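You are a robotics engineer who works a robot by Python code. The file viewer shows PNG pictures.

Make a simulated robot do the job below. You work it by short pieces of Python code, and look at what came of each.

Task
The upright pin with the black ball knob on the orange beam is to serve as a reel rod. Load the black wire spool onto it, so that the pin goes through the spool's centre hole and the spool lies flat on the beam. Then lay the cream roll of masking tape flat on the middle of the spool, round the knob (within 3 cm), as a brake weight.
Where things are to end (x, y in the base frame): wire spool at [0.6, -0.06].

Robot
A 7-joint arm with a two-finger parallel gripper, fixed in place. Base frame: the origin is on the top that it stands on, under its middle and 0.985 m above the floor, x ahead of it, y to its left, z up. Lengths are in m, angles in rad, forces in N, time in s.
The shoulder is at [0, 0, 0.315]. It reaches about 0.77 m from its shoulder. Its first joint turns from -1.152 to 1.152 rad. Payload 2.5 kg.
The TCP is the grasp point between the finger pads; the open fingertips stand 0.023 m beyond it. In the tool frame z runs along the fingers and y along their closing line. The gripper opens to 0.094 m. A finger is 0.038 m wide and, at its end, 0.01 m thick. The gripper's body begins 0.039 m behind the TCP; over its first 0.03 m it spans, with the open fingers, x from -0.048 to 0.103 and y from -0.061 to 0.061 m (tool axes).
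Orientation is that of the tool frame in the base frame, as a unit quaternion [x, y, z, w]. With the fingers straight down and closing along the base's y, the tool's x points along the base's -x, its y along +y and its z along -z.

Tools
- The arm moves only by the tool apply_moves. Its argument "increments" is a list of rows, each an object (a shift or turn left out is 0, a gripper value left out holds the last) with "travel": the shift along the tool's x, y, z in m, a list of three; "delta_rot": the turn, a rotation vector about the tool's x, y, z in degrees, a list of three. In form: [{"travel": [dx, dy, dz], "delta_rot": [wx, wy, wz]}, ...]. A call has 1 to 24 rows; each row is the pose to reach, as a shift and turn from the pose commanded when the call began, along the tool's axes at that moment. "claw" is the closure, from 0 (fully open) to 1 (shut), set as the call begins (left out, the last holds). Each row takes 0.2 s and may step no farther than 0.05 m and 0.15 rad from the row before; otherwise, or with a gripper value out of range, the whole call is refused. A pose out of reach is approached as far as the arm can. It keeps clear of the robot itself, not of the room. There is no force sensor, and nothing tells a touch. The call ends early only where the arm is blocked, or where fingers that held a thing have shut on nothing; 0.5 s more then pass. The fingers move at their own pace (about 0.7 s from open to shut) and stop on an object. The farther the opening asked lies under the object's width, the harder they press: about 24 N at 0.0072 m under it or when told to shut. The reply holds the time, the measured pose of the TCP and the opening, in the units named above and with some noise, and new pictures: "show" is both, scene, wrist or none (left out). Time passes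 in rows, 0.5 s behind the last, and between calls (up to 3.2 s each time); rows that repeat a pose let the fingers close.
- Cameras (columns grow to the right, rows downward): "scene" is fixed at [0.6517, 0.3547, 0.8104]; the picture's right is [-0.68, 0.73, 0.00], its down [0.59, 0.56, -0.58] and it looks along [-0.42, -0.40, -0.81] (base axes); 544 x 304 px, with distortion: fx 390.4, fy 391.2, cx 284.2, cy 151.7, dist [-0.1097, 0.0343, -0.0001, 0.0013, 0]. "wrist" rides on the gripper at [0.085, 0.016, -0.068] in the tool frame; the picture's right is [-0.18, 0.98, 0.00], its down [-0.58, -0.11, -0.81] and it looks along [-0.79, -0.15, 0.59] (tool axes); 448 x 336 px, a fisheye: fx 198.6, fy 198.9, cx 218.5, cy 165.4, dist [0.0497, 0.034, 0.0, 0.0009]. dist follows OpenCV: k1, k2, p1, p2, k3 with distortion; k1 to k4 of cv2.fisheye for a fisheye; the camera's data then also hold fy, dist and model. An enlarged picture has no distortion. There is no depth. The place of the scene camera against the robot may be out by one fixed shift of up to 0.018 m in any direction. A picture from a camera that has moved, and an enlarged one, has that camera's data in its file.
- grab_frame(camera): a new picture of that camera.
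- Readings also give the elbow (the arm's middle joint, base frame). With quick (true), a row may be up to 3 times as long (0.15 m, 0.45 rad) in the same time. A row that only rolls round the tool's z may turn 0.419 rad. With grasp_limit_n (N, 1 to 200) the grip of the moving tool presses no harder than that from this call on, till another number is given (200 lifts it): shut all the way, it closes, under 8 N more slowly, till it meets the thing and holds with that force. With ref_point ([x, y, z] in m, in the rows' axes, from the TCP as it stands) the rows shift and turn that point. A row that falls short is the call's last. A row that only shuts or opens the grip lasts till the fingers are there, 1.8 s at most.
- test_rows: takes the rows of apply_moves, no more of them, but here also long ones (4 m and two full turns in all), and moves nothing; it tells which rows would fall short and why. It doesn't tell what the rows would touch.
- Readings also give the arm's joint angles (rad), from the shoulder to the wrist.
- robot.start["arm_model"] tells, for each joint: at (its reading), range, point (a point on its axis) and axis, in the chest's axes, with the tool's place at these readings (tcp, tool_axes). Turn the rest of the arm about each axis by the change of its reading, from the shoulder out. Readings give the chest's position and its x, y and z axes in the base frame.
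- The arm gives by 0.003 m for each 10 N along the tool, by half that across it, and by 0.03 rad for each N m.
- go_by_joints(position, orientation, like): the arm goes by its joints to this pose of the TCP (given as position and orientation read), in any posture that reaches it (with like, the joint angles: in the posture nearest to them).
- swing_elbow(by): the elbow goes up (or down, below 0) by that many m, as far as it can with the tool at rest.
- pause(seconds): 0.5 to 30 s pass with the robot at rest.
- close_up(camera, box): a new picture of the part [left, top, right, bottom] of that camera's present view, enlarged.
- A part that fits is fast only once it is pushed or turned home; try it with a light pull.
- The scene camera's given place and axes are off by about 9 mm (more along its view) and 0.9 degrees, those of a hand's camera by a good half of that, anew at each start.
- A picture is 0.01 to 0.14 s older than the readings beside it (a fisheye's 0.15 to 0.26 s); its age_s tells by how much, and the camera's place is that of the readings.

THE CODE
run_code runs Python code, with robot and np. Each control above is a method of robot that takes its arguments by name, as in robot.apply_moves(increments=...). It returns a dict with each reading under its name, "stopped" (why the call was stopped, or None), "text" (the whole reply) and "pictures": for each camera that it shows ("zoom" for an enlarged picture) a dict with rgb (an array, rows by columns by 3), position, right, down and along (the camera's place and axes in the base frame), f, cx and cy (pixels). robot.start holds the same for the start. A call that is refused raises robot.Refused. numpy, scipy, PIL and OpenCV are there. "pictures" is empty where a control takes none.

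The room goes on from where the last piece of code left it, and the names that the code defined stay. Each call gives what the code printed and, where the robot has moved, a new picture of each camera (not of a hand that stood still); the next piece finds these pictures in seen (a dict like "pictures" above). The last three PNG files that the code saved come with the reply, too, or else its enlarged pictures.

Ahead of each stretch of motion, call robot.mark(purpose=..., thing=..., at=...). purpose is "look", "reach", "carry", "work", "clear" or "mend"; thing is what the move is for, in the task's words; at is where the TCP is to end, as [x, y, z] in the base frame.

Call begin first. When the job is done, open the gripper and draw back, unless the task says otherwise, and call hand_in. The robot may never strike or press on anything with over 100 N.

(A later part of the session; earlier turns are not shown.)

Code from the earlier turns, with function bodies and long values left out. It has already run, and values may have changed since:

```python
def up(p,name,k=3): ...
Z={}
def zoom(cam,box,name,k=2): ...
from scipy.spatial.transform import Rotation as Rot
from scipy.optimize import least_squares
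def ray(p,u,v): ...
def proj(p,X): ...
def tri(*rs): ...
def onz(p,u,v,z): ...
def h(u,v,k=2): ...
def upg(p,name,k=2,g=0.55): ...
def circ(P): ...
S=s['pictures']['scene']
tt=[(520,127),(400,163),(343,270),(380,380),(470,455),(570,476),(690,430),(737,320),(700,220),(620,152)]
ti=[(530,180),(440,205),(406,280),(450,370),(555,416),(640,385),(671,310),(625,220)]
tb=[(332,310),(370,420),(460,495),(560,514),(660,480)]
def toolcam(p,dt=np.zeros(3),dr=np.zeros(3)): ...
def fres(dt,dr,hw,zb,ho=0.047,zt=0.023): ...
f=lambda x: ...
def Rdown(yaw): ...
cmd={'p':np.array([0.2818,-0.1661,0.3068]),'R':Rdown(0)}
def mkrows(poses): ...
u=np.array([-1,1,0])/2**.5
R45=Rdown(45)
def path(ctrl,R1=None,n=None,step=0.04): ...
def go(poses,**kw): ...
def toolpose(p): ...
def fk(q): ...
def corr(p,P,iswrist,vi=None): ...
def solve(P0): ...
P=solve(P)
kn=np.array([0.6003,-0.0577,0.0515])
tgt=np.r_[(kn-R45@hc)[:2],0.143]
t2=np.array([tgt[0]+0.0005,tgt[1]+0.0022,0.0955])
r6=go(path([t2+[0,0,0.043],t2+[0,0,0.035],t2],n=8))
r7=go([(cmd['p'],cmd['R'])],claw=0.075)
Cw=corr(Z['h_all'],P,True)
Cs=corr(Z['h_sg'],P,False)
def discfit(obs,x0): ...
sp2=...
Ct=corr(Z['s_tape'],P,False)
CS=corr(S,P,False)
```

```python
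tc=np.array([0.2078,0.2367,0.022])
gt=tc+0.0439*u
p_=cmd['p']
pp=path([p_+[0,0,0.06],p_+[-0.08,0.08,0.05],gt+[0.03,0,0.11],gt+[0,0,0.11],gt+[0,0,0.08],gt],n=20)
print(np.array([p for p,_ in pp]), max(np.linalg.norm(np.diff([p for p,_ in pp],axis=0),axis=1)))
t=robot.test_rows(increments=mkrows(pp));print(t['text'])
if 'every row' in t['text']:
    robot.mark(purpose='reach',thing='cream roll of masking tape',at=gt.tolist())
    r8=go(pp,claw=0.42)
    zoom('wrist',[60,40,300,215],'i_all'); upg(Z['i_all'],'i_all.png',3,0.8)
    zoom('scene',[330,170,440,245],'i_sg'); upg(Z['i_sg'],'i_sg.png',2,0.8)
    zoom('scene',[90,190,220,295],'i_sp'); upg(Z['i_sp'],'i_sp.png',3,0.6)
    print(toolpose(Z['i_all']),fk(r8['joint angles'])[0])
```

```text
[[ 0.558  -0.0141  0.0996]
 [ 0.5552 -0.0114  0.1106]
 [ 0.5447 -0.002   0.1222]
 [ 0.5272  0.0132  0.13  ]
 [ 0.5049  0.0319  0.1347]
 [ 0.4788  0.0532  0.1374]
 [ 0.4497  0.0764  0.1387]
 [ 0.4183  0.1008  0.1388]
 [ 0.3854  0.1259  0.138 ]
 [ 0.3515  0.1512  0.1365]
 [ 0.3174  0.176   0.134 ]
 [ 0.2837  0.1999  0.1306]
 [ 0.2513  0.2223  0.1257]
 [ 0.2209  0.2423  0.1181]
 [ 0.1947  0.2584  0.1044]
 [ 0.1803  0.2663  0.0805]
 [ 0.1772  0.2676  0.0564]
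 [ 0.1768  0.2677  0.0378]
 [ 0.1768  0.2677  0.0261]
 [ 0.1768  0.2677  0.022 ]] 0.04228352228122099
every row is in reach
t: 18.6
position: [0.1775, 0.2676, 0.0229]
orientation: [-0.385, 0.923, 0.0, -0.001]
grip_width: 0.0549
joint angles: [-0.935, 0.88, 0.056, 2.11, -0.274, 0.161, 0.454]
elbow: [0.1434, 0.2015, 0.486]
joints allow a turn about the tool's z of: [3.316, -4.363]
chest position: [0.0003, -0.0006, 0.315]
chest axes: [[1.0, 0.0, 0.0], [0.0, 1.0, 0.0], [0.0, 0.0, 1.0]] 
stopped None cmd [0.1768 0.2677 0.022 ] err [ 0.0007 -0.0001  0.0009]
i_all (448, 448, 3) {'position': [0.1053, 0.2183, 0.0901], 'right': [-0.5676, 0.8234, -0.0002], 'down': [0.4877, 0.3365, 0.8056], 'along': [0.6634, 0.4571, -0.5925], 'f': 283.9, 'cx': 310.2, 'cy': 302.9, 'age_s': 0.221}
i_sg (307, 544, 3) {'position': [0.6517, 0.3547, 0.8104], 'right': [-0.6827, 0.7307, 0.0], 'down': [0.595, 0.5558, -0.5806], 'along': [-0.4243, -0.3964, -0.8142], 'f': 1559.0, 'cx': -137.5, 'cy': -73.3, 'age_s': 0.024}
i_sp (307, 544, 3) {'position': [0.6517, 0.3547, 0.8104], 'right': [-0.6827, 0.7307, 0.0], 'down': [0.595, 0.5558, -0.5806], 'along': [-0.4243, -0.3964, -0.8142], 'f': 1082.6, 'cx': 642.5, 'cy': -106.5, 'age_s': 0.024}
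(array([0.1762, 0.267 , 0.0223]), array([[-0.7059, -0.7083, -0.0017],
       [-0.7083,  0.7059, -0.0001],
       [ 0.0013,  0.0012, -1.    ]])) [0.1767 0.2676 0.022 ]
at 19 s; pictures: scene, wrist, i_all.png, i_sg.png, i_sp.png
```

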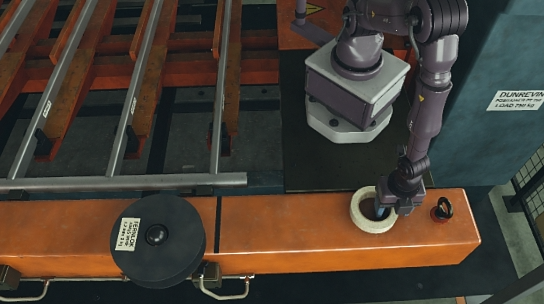

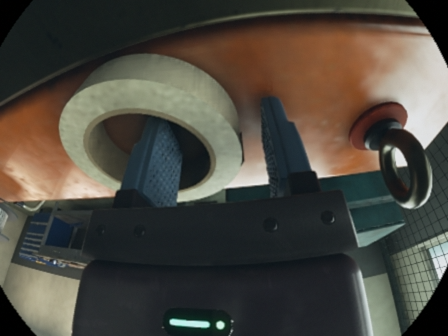

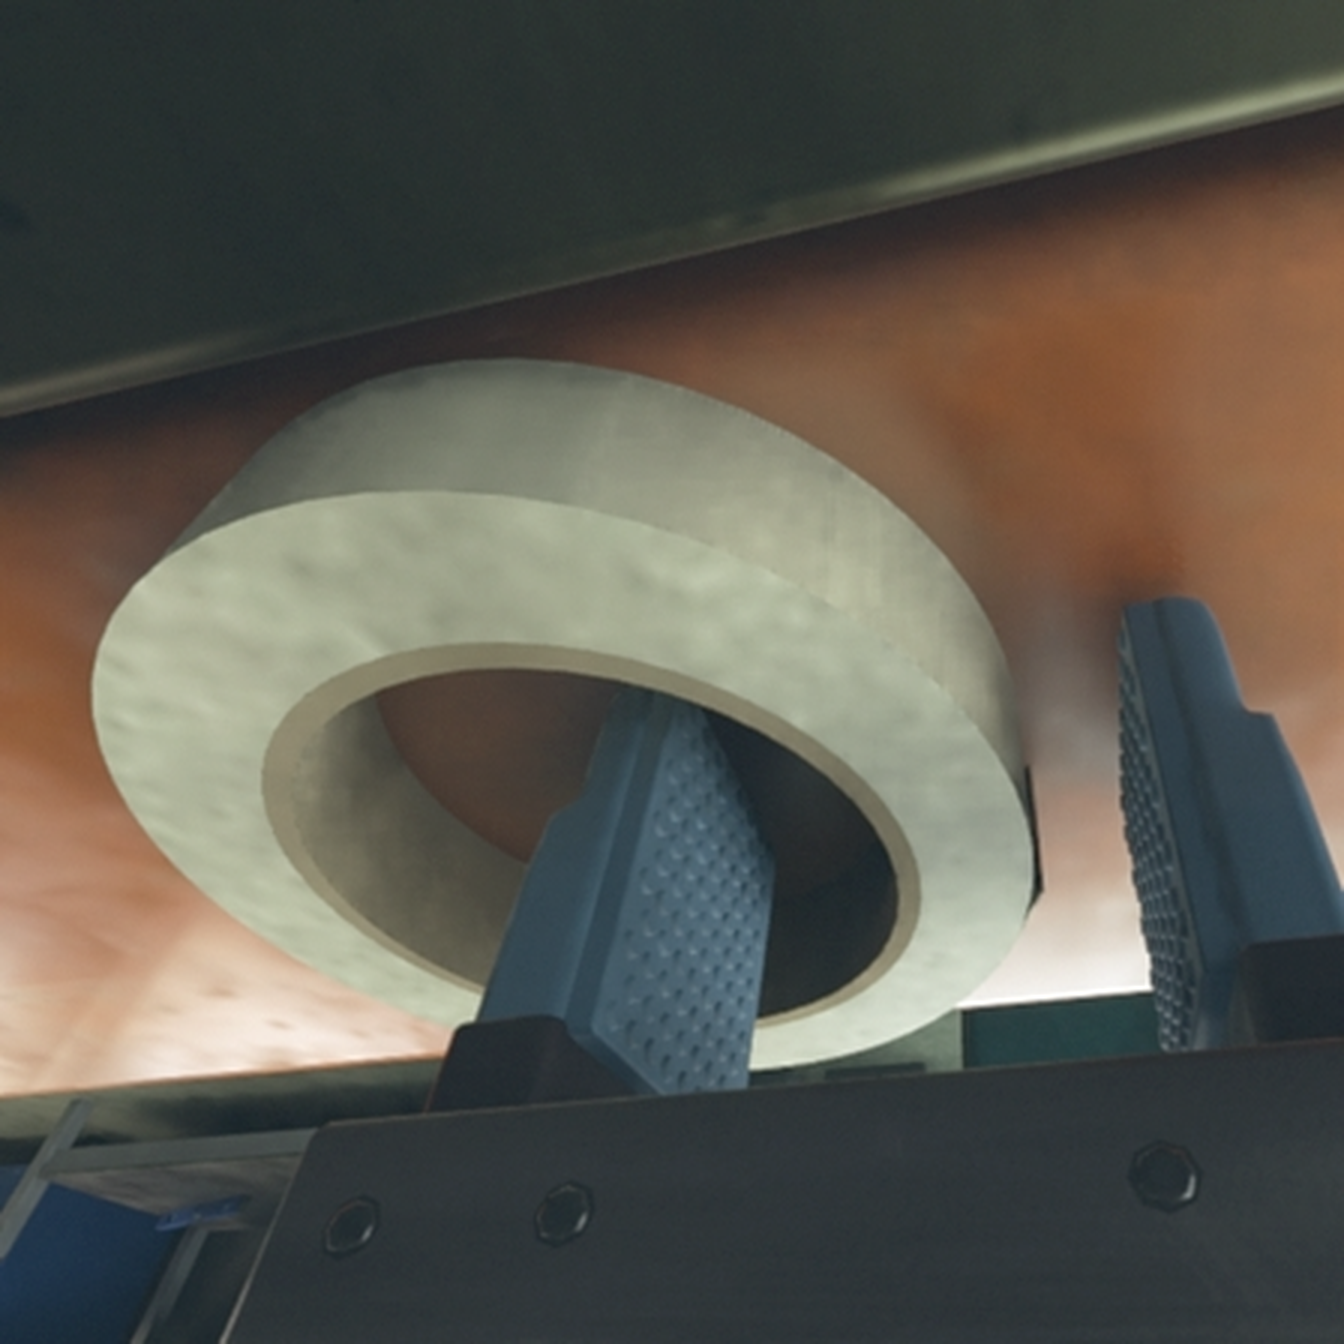

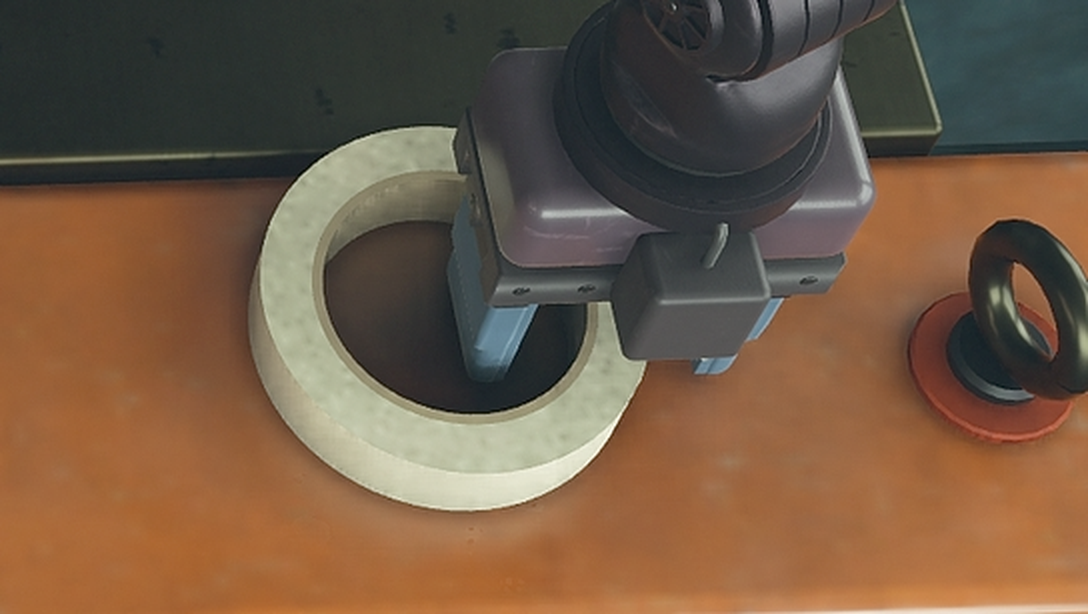

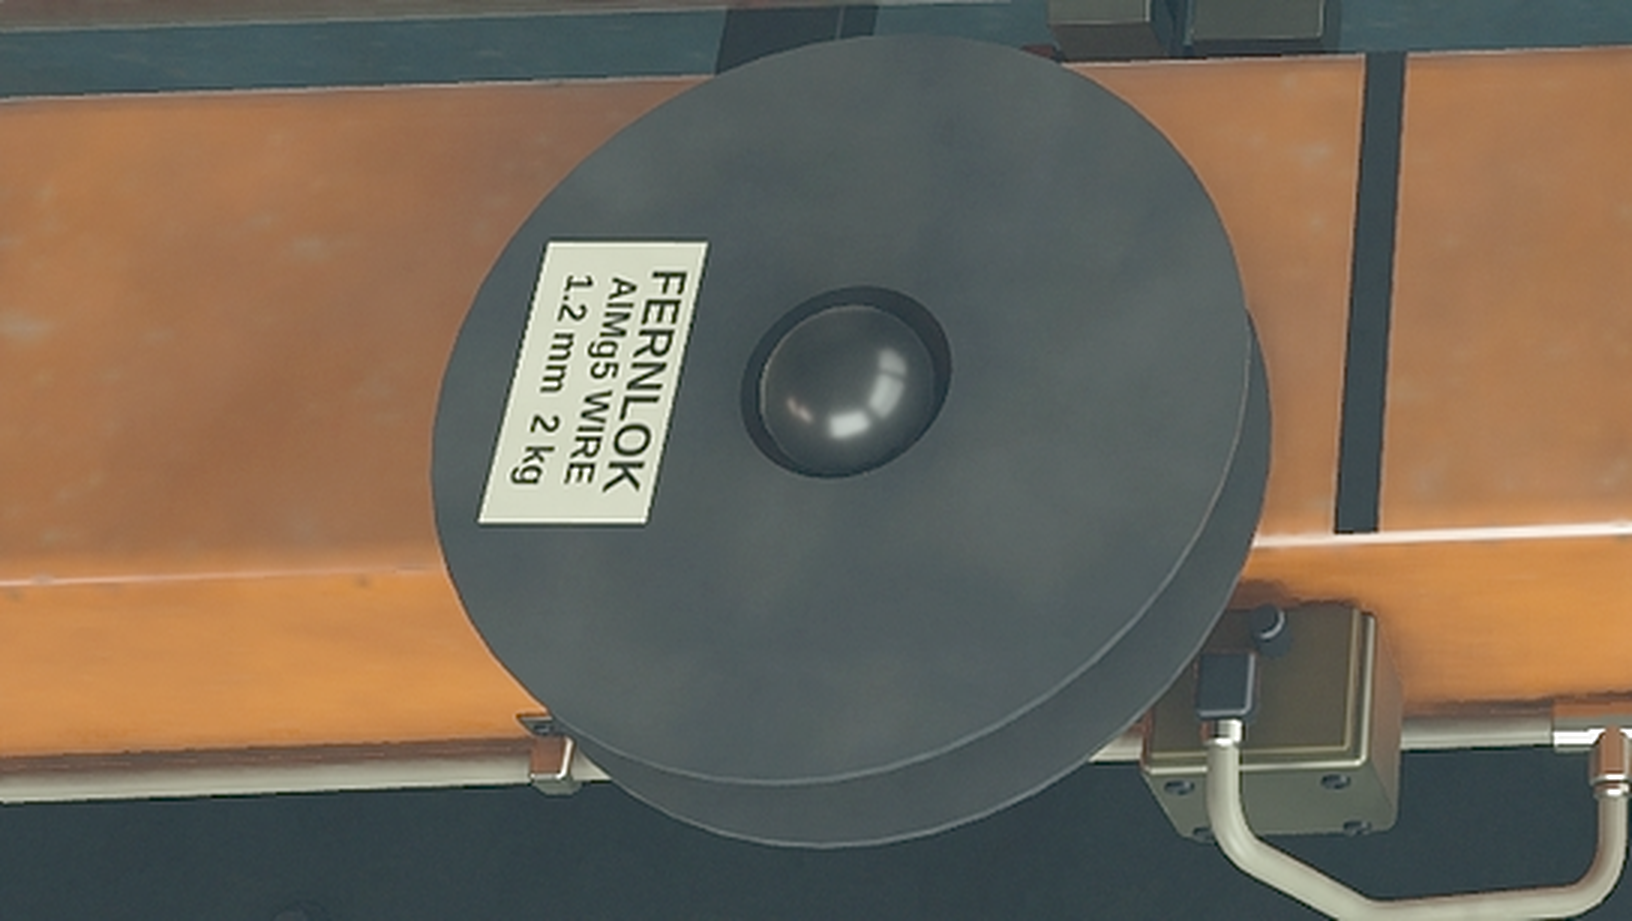

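```python
C=toolcam(Z['i_all'],P['wt'],P['wr'])
to=[(92,690),(130,592),(250,514),(430,490),(620,514),(800,585),(945,685),(1033,850),(1000,965),(900,1043),(770,1068),(420,1015),(250,912),(130,790)]
ti2=[(293,785),(375,694),(510,667),(700,708),(830,780),(898,895),(860,975),(765,1017),(440,970),(340,890)]
for z in (0.003,0.005,0.007):
    print(z,circ([onz(C,*h(*a,3),z) for a in to]),circ([onz(C,*h(*a,3),z) for a in ti2]))
c_,r_,_=circ([onz(C,*h(*a,3),0.005) for a in to])
if abs(c_[0])<0.005 and abs(c_[1]+0.044)<0.006:
    r9=go([(cmd['p'],cmd['R'])],claw=1.0)
    zoom('wrist',[60,40,300,215],'j_all'); upg(Z['j_all'],'j_all.png',3,0.8)
```

```text
0.003 (array([ 0.0004, -0.0404]), 0.0549, 0.00075) (array([ 0.0004, -0.0416]), 0.0372, 0.00033)
0.005 (array([-0.002 , -0.0421]), 0.0565, 0.00077) (array([-0.002 , -0.0432]), 0.0383, 0.00034)
0.007 (array([-0.0044, -0.0437]), 0.0581, 0.00079) (array([-0.0044, -0.0449]), 0.0394, 0.00035)
t: 19.1
position: [0.178, 0.2676, 0.023]
orientation: [-0.385, 0.923, 0.0, 0.0]
grip_width: 0.0212
joint angles: [-0.934, 0.878, 0.058, 2.11, -0.274, 0.159, 0.454]
elbow: [0.1434, 0.2015, 0.486]
joints allow a turn about the tool's z of: [3.316, -4.363]
chest position: [0.0003, -0.0006, 0.315]
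chest axes: [[1.0, 0.0, 0.0], [0.0, 1.0, 0.0], [0.0, 0.0, 1.0]] 
stopped None cmd [0.1768 0.2677 0.022 ] err [ 0.0012 -0.0001  0.001 ]
j_all (448, 448, 3) {'position': [0.1057, 0.2183, 0.0901], 'right': [-0.5675, 0.8234, 0.0006], 'down': [0.4875, 0.3355, 0.8061], 'along': [0.6635, 0.4578, -0.5918], 'f': 283.9, 'cx': 310.2, 'cy': 302.9, 'age_s': 0.207}
at 19 s; pictures: scene, wrist, j_all.png
```

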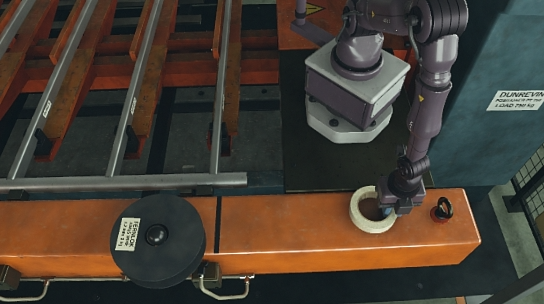

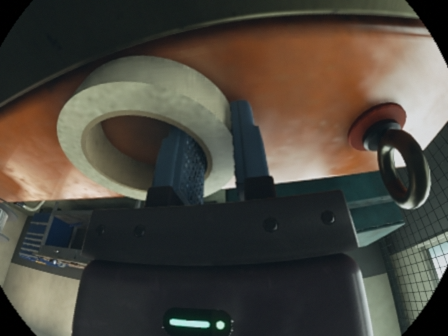

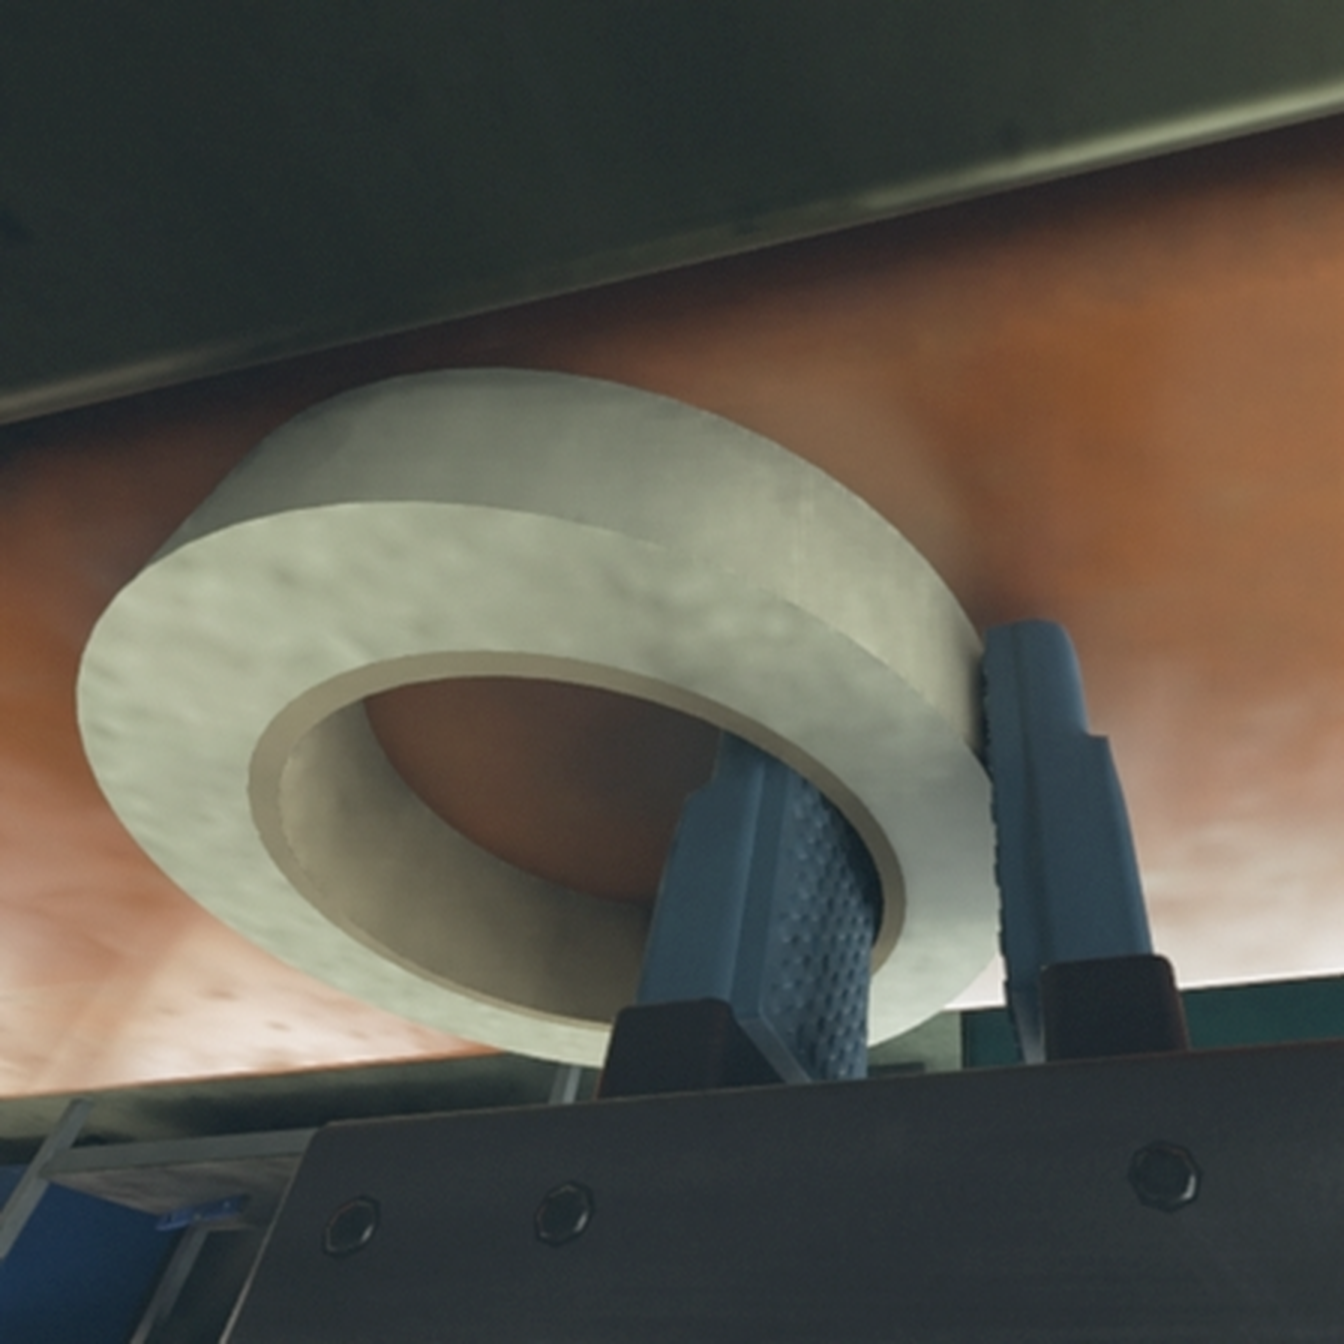

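```python
nrm=np.array([sp2[3],sp2[4],1]);nrm/=np.linalg.norm(nrm)
Rf=Rot.from_rotvec(np.cross([0,0,1],nrm)).as_matrix()@R45
tb_=np.array([-0.0005,-0.0445,0.0285])
cc=np.array([0.6001,-0.0585,0.0524])+0.004*u+0.0006*nrm
tf=cc-Rf@tb_
p_=cmd['p']
pp=path([p_+[0,0,0.09],p_+[0.05,-0.02,0.12],tf+[-0.1,0.1,0.07],tf+[0,0,0.075],tf+[0,0,0.065],tf+[0,0,0.05],tf],Rf,n=24)
ang=np.linspace(0,2*np.pi,72)
ring=np.concatenate([np.c_[rr*np.cos(ang),rr*np.sin(ang),0*ang]+tb_ for rr in (0.0375,0.046,0.0555)])
mk=[]
for p,R in pp:
    X=p+ring@R.T
    over=np.linalg.norm(X[:,:2]-sp2[:2],axis=1)<0.11
    mk.append(np.linalg.norm(X-kn,axis=1).min()-0.0205)
    print(p,'knob',round(mk[-1],4),'spool',round(((X[over]-sp2[:3])@nrm).min(),4) if over.any() else None)
t=robot.test_rows(increments=mkrows(pp));print(t['text'])
if 'every row' in t['text'] and min(mk)>0.01:
    robot.mark(purpose='carry',thing='cream roll of masking tape',at=tf.tolist())
    r10=go(pp)
    zoom('wrist',[60,40,300,215],'k_all'); upg(Z['k_all'],'k_all.png',3,0.7)
    zoom('scene',[90,190,220,295],'k_sp'); upg(Z['k_sp'],'k_sp.png',3,0.6)
    print(toolpose(Z['k_all']),fk(r10['joint angles'])[0])
```

```text
[0.1768 0.2677 0.025 ] knob 0.4174 spool None
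[0.1772 0.2676 0.0335] knob 0.416 spool None
[0.179  0.2666 0.0469] knob 0.4127 spool None
[0.1848 0.2635 0.0639] knob 0.4052 spool None
[0.1968 0.2564 0.0811] knob 0.391 spool None
[0.2147 0.245  0.0956] knob 0.3702 spool None
[0.2367 0.2304 0.1072] knob 0.3445 spool None
[0.2615 0.2134 0.1163] knob 0.3155 spool None
[0.2881 0.1947 0.1236] knob 0.2841 spool None
[0.3161 0.1745 0.1295] knob 0.2511 spool None
[0.3448 0.1534 0.1342] knob 0.2173 spool None
[0.3738 0.1316 0.138 ] knob 0.1834 spool None
[0.4027 0.1096 0.1409] knob 0.1501 spool None
[0.431  0.0875 0.143 ] knob 0.1184 spool None
[0.4583 0.0658 0.1443] knob 0.0898 spool 0.0698
[0.4843 0.0448 0.1447] knob 0.0662 spool 0.0691
[0.5086 0.0249 0.144 ] knob 0.0505 spool 0.0673
[0.5306 0.0064 0.1417] knob 0.0444 spool 0.0641
[ 0.5496 -0.0101  0.1362] knob 0.0402 spool 0.0577
[ 0.5621 -0.0213  0.1225] knob 0.0343 spool 0.0435
[ 0.5645 -0.0235  0.1048] knob 0.0232 spool 0.0258
[ 0.5647 -0.0237  0.0911] knob 0.0162 spool 0.0123
[ 0.5647 -0.0237  0.0826] knob 0.0138 spool 0.0038
[ 0.5647 -0.0237  0.0796] knob 0.0134 spool 0.0008
every row is in reach
t: 21.1
position: [0.2574, 0.2148, 0.1151]
orientation: [-0.384, 0.923, -0.002, 0.002]
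grip_width: 0.0
joint angles: [-0.532, 0.597, 0.188, 2.14, -0.271, 0.426, 0.148]
elbow: [0.1632, 0.1013, 0.5475]
joints allow a turn about the tool's z of: [3.491, -3.84]
chest position: [0.0003, -0.0006, 0.315]
chest axes: [[1.0, 0.0, 0.0], [0.0, 1.0, 0.0], [0.0, 0.0, 1.0]]
stopped in row 8: the held thing left the tool; the commanded pose is now the measured one 
stopped stopped in row 8: the held thing left the tool; the commanded pose is now the measured one cmd [ 0.5647 -0.0237  0.0796] err [-0.3073  0.2385  0.0355]
k_all (448, 448, 3) {'position': [0.1855, 0.1663, 0.1842], 'right': [-0.5665, 0.824, -0.0057], 'down': [0.485, 0.3389, 0.8062], 'along': [0.6662, 0.4539, -0.5917], 'f': 283.9, 'cx': 310.2, 'cy': 302.9, 'age_s': 0.216}
k_sp (307, 544, 3) {'position': [0.6517, 0.3547, 0.8104], 'right': [-0.6827, 0.7307, 0.0], 'down': [0.595, 0.5558, -0.5806], 'along': [-0.4243, -0.3964, -0.8142], 'f': 1082.6, 'cx': 642.5, 'cy': -106.5, 'age_s': 0.052}
(array([0.2567, 0.2146, 0.1165]), array([[-0.7068, -0.7074,  0.0022],
       [-0.7074,  0.7068, -0.004 ],
       [ 0.0013, -0.0043, -1.    ]])) [0.2573 0.2144 0.1147]
at 21 s; pictures: scene, wrist, k_all.png, k_sp.png
```

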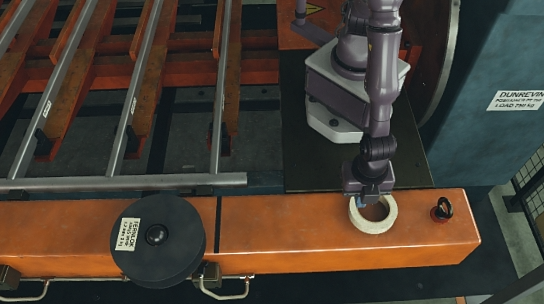

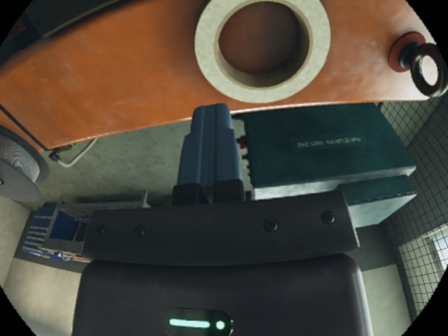

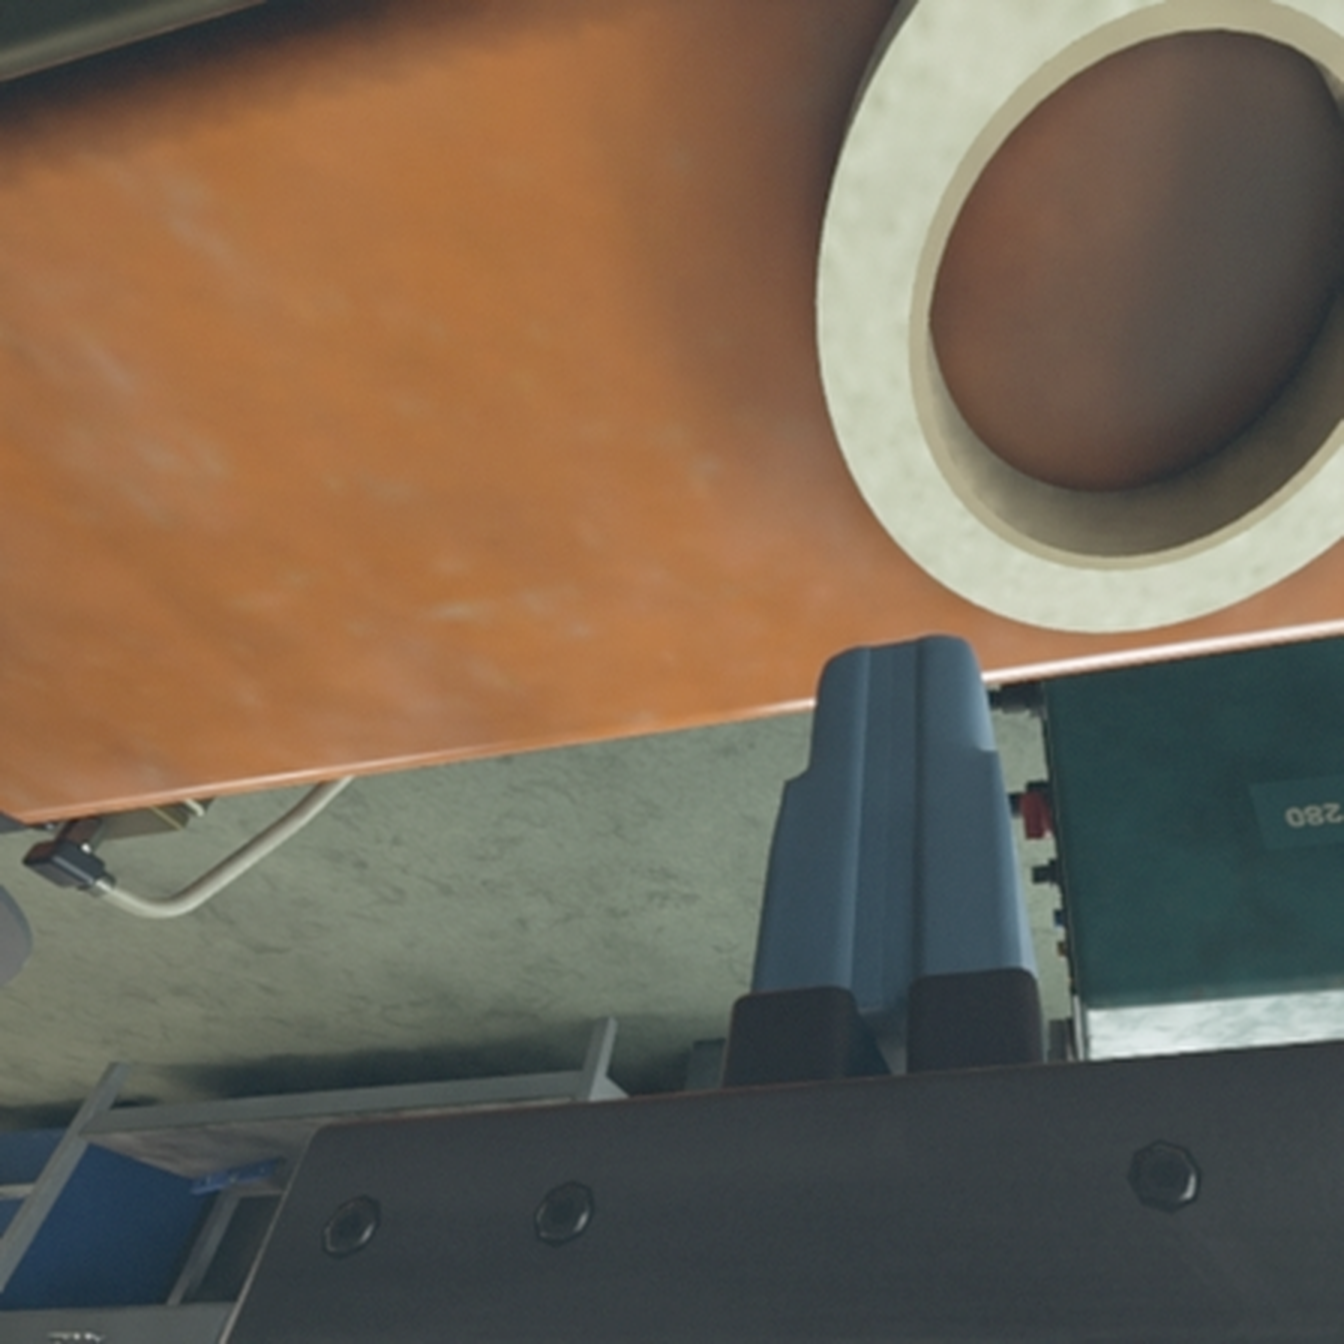

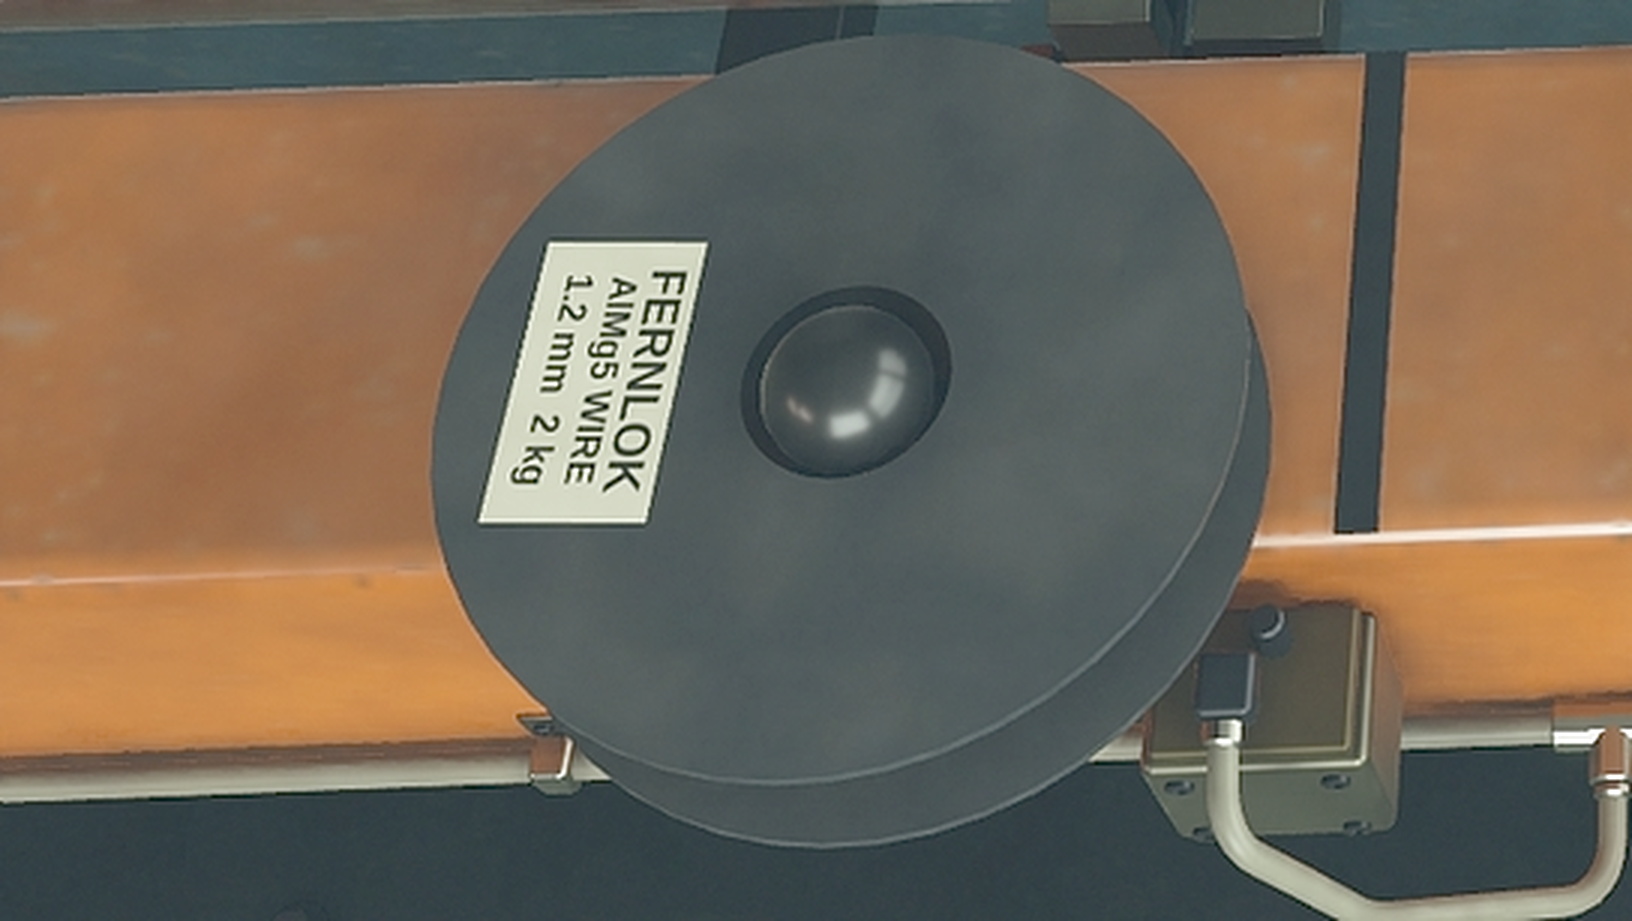

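```python
pf,Rfk=fk(r10['joint angles']);tp,Rt=toolpose(Z['k_all'])
cmd['p']=(pf*2+tp+np.array(r10['position']))/4
cmd['R']=Rot.from_matrix([Rfk,Rt,Rot.from_quat(r10['orientation']).as_matrix()]).mean().as_matrix()
print(cmd)
zoom('wrist',[180,0,345,120],'l_w'); upg(Z['l_w'],'l_w.png',3,0.9)
zoom('scene',[330,170,420,245],'l_s'); upg(Z['l_s'],'l_s.png',2,0.9)
```

```text
{'p': array([0.2572, 0.2145, 0.1152]), 'R': array([[-0.7057, -0.7085,  0.0038],
       [-0.7085,  0.7057, -0.0033],
       [-0.0003, -0.005 , -1.    ]])}
l_w (448, 448, 3) {'position': [0.1855, 0.1663, 0.1842], 'right': [-0.5665, 0.824, -0.0057], 'down': [0.485, 0.3389, 0.8062], 'along': [0.6662, 0.4539, -0.5917], 'f': 396.0, 'cx': 95.1, 'cy': 500.4, 'age_s': 0.216}
l_s (307, 544, 3) {'position': [0.6517, 0.3547, 0.8104], 'right': [-0.6827, 0.7307, 0.0], 'down': [0.595, 0.5558, -0.5806], 'along': [-0.4243, -0.3964, -0.8142], 'f': 1568.2, 'cx': -97.9, 'cy': -73.7, 'age_s': 0.052}
at 21 s; pictures: l_w.png, l_s.png
```

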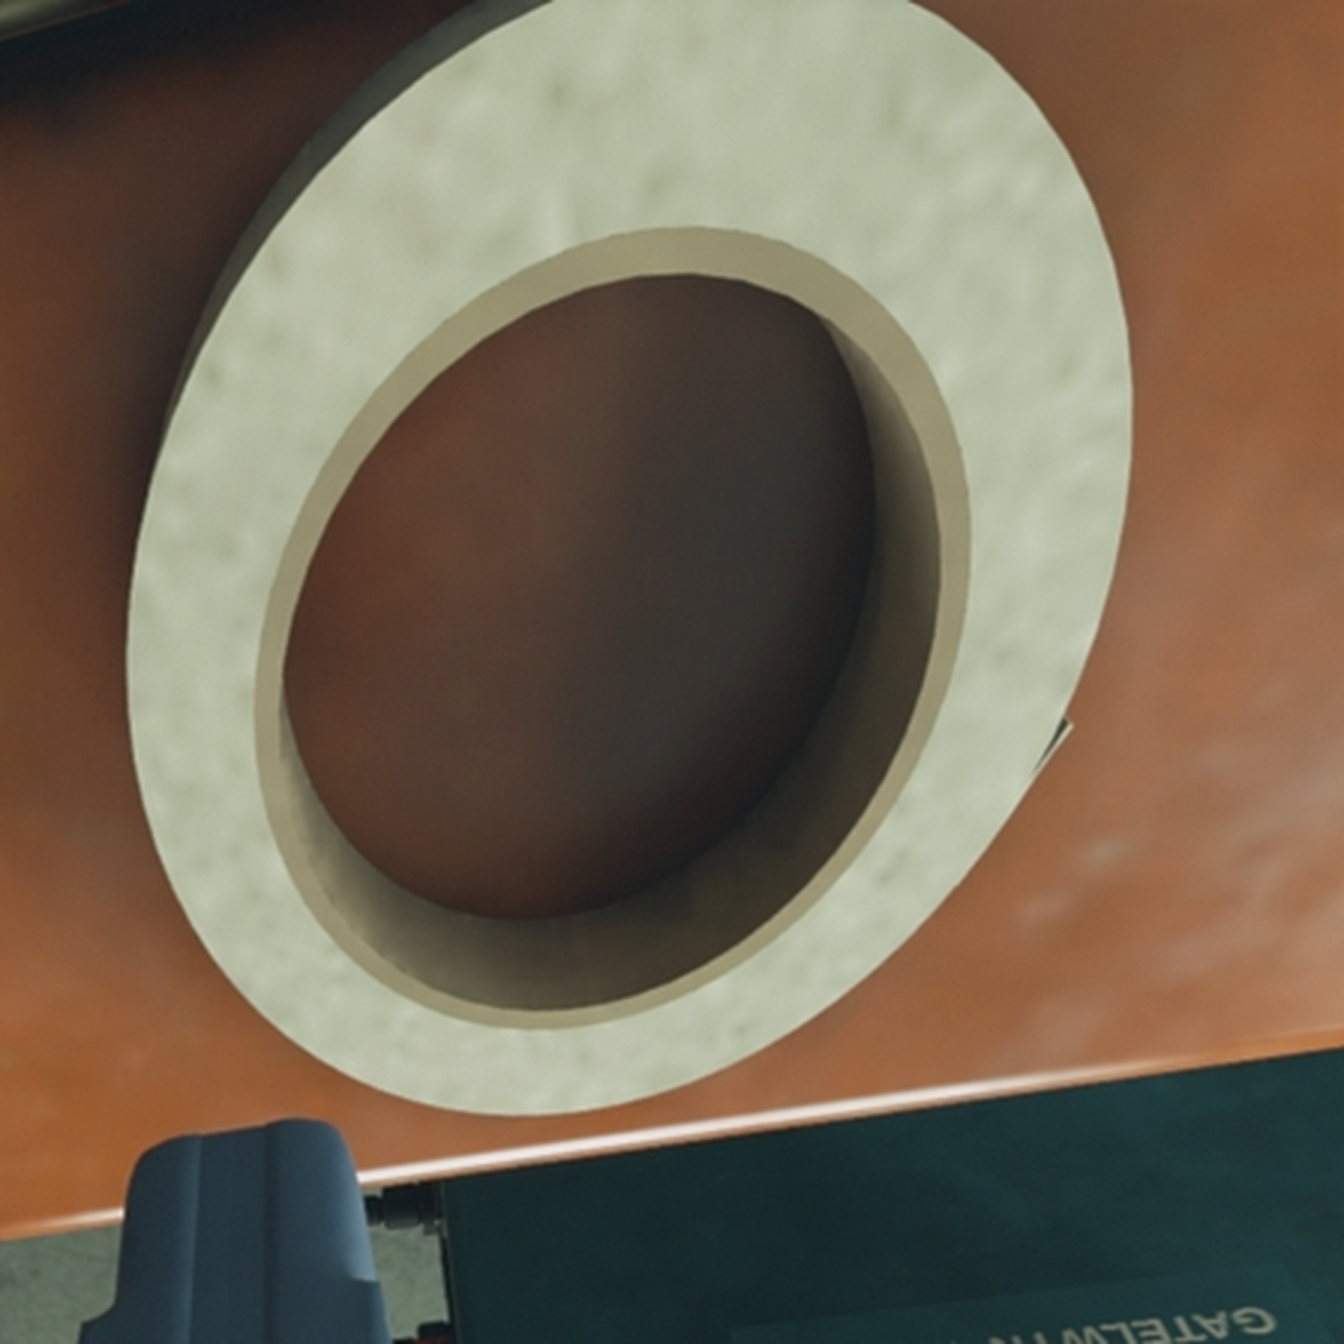

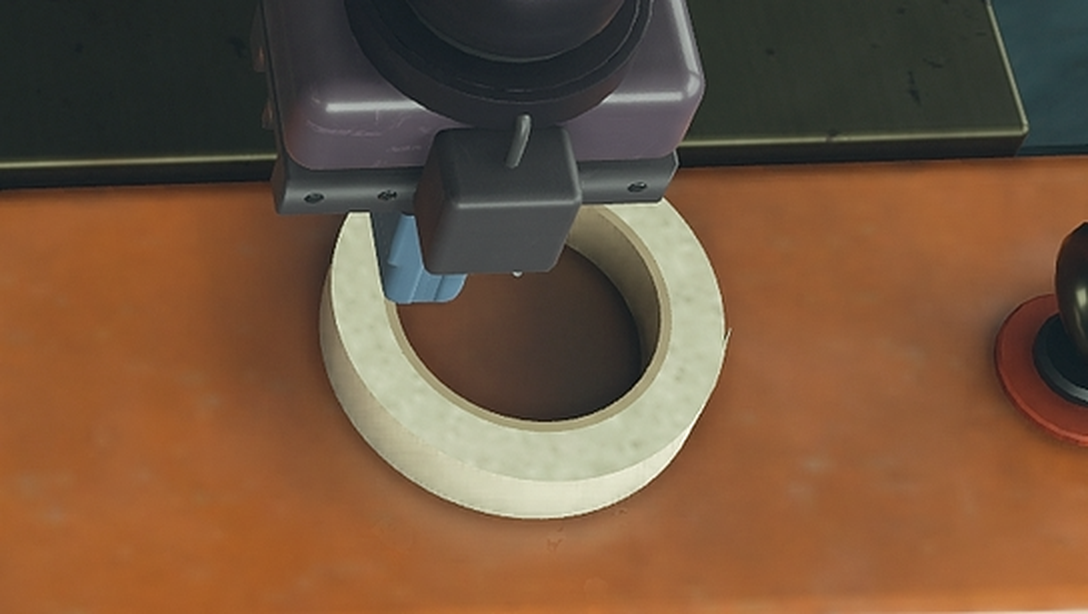

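```python
Cw=corr(Z['l_w'],P,True);Cs=corr(Z['l_s'],P,False)
wo=[(127,660),(170,420),(280,222),(440,62),(1035,100),(1132,400),(1090,665),(955,888),(760,1050),(540,1116),(330,1065),(190,920)]
wi=[(281,700),(340,512),(480,335),(690,273),(870,368),(940,560),(880,780),(720,955),(540,1010),(370,940)]
so=[(348,212),(331,280),(365,380),(450,455),(560,481),(680,435),(725,320),(700,240),(664,197)]
for z in (0.016,0.018,0.02):
    print(z,circ([onz(Cw,*h(*a,3),z) for a in wo]),circ([onz(Cw,*h(*a,3),z) for a in wi]),circ([onz(Cs,*h(*a),z) for a in so]))
c_=circ([onz(Cs,*h(*a),0.0178) for a in so])[0]
gt=np.r_[c_,0.0198]+0.0442*u
print(gt)
p_=cmd['p']
robot.mark(purpose='mend',thing='cream roll of masking tape',at=gt.tolist())
r11=go(path([gt+[0.01,-0.005,0.085],gt+[0,0,0.07],gt+[0,0,0.05],gt],R45,n=9),claw=0.45)
zoom('wrist',[60,40,300,215],'m_all'); upg(Z['m_all'],'m_all.png',3,0.8)
print(toolpose(Z['m_all']),fk(r11['joint angles']))
```

```text
0.016 (array([0.2172, 0.2357]), 0.0582, 0.00018) (array([0.2171, 0.2356]), 0.0391, 0.0003) (array([0.2105, 0.2348]), 0.0559, 0.00025)
0.018 (array([0.2168, 0.2349]), 0.0575, 0.00018) (array([0.2168, 0.2348]), 0.0386, 0.0003) (array([0.2116, 0.2351]), 0.0558, 0.00025)
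0.02 (array([0.2164, 0.2341]), 0.0568, 0.00018) (array([0.2164, 0.234 ]), 0.0382, 0.00029) (array([0.2127, 0.2354]), 0.0556, 0.00025)
[0.1803 0.2663 0.0198]
t: 23.3
position: [0.1795, 0.2658, 0.0185]
orientation: [-0.385, 0.923, 0.001, 0.0]
grip_width: 0.0515
joint angles: [-0.925, 0.89, 0.056, 2.105, -0.283, 0.152, 0.452]
elbow: [0.1483, 0.1984, 0.4823]
joints allow a turn about the tool's z of: [3.491, -4.363]
chest position: [0.0003, -0.0006, 0.315]
chest axes: [[1.0, 0.0, 0.0], [0.0, 1.0, 0.0], [0.0, 0.0, 1.0]] 
stopped None cmd [0.1803 0.2663 0.0198] err [-0.0008 -0.0005 -0.0013]
m_all (448, 448, 3) {'position': [0.1098, 0.2169, 0.0868], 'right': [-0.569, 0.8223, 0.0016], 'down': [0.4856, 0.3344, 0.8077], 'along': [0.6637, 0.4604, -0.5896], 'f': 283.9, 'cx': 310.2, 'cy': 302.9, 'age_s': 0.208}
(array([0.1807, 0.266 , 0.0193]), array([[-0.7046, -0.7096,  0.0002],
       [-0.7096,  0.7046,  0.0035],
       [-0.0026,  0.0023, -1.    ]])) (array([0.1797, 0.2668, 0.0192]), array([[-0.7053, -0.7089, -0.0003],
       [-0.7089,  0.7053,  0.0019],
       [-0.0011,  0.0015, -1.    ]]))
at 23 s; pictures: scene, wrist, m_all.png
```

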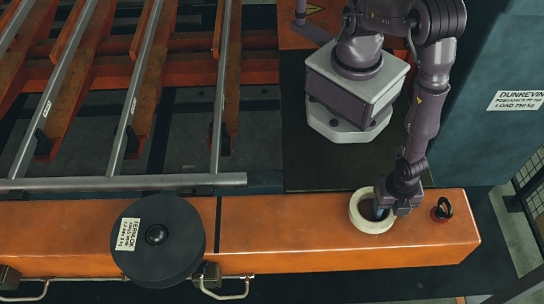

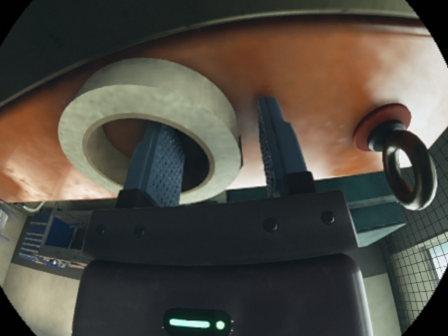

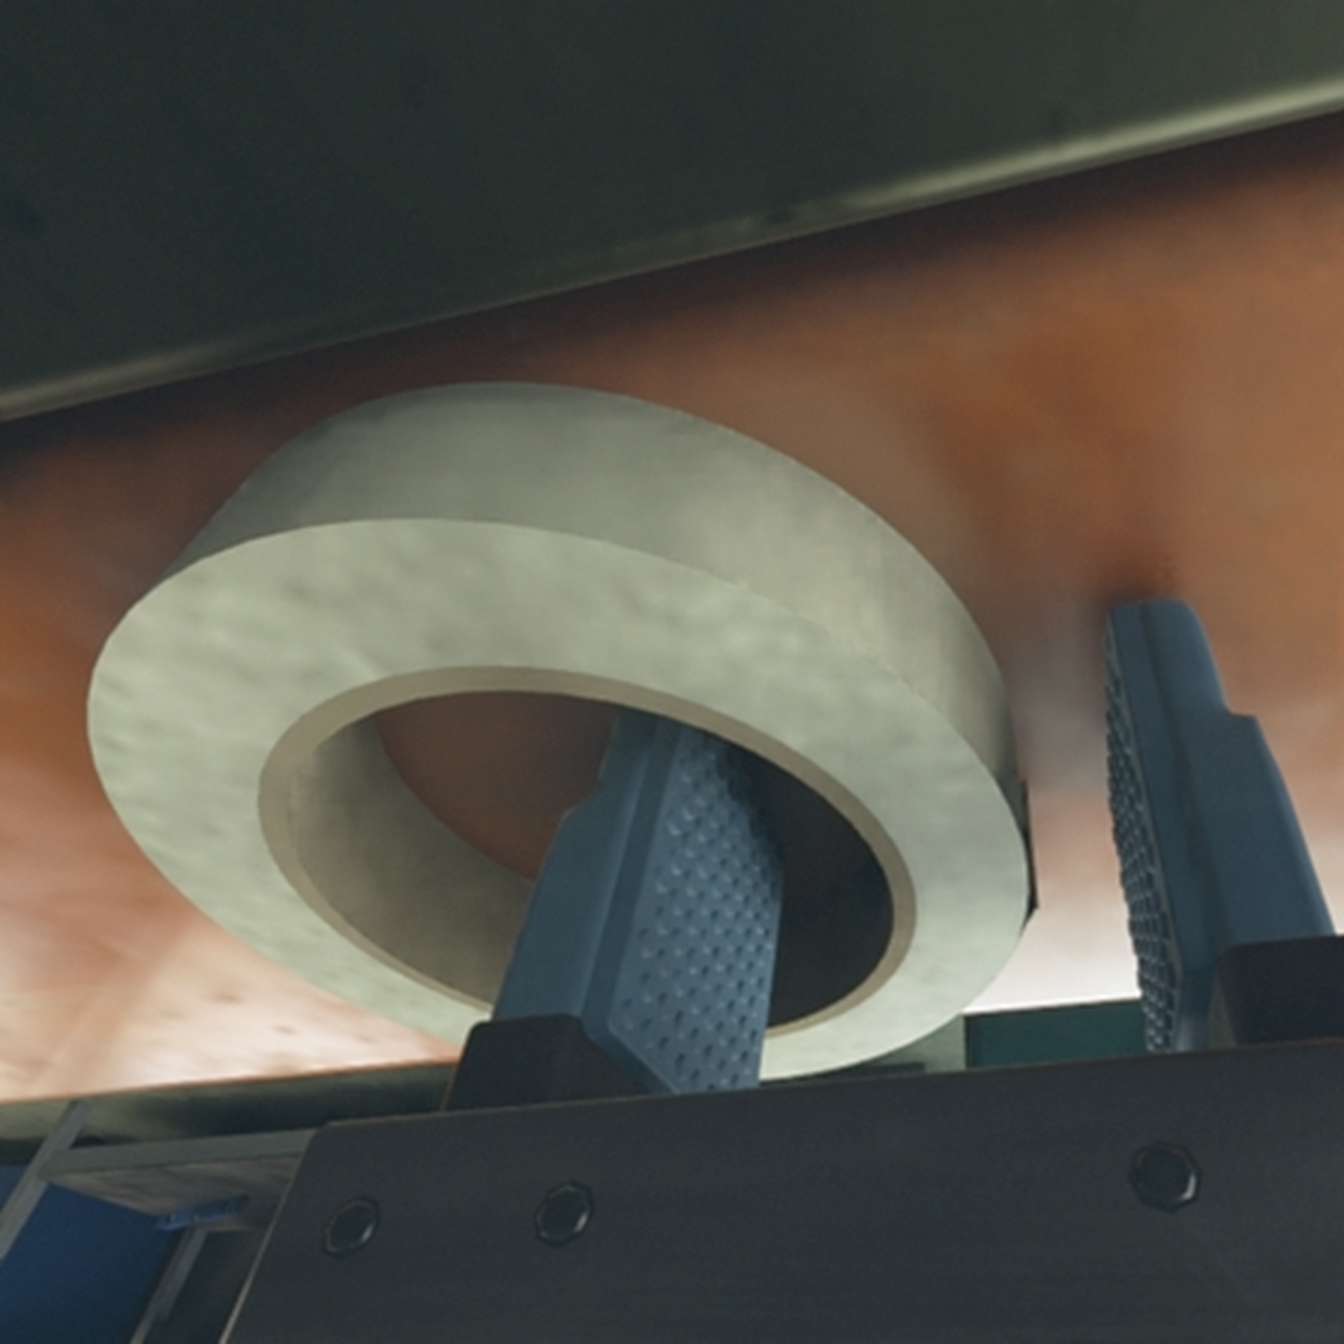

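```python
r12=go([(cmd['p'],cmd['R'])],claw=1.0)
zoom('wrist',[60,40,300,215],'n_all'); upg(Z['n_all'],'n_all.png',3,0.8)
robot.mark(purpose='mend',thing='cream roll of masking tape',at=(gt+[0,0,0.012]).tolist())
r13=go(path([gt+[0,0,0.012]],n=3))
zoom('wrist',[60,40,300,215],'o_all'); upg(Z['o_all'],'o_all.png',3,0.8)
zoom('scene',[330,170,420,245],'o_s'); upg(Z['o_s'],'o_s.png',2,0.9)
print(toolpose(Z['o_all']),fk(r13['joint angles']))
```

```text
t: 23.8
position: [0.1799, 0.2656, 0.0185]
orientation: [-0.385, 0.923, 0.001, 0.001]
grip_width: 0.021
joint angles: [-0.925, 0.89, 0.054, 2.107, -0.283, 0.15, 0.45]
elbow: [0.1525, 0.2022, 0.4809]
joints allow a turn about the tool's z of: [3.491, -4.363]
chest position: [0.0003, -0.0006, 0.315]
chest axes: [[1.0, 0.0, 0.0], [0.0, 1.0, 0.0], [0.0, 0.0, 1.0]] 
stopped None cmd [0.1803 0.2663 0.0198] err [-0.0004 -0.0007 -0.0013]
n_all (448, 448, 3) {'position': [0.1101, 0.2167, 0.0866], 'right': [-0.5691, 0.8223, 0.002], 'down': [0.485, 0.3337, 0.8084], 'along': [0.6641, 0.461, -0.5887], 'f': 283.9, 'cx': 310.2, 'cy': 302.9, 'age_s': 0.228}
t: 24.7
position: [0.1796, 0.2652, 0.032]
orientation: [-0.385, 0.923, 0.001, 0.001]
grip_width: 0.021
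joint angles: [-0.911, 0.846, 0.068, 2.124, -0.281, 0.176, 0.445]
elbow: [0.1455, 0.1938, 0.4924]
joints allow a turn about the tool's z of: [3.316, -4.363]
chest position: [0.0003, -0.0006, 0.315]
chest axes: [[1.0, 0.0, 0.0], [0.0, 1.0, 0.0], [0.0, 0.0, 1.0]] 
stopped None cmd [0.1803 0.2663 0.0318] err [-0.0007 -0.0011  0.0002]
o_all (448, 448, 3) {'position': [0.1096, 0.2158, 0.0999], 'right': [-0.5673, 0.8236, 0.0023], 'down': [0.4881, 0.334, 0.8064], 'along': [0.6633, 0.4586, -0.5913], 'f': 283.9, 'cx': 310.2, 'cy': 302.9, 'age_s': 0.198}
o_s (307, 544, 3) {'position': [0.6517, 0.3547, 0.8104], 'right': [-0.6827, 0.7307, 0.0], 'down': [0.595, 0.5558, -0.5806], 'along': [-0.4243, -0.3964, -0.8142], 'f': 1568.2, 'cx': -97.9, 'cy': -73.7, 'age_s': 0.035}
(array([0.1805, 0.2647, 0.0322]), array([[-0.7061, -0.7081, -0.002 ],
       [-0.7081,  0.7061,  0.0028],
       [-0.0006,  0.0034, -1.    ]])) (array([0.1805, 0.2663, 0.0321]), array([[-0.7055, -0.7087,  0.0001],
       [-0.7087,  0.7055,  0.0043],
       [-0.0031,  0.003 , -1.    ]]))
at 25 s; pictures: scene, wrist, n_all.png, o_all.png, o_s.png
```

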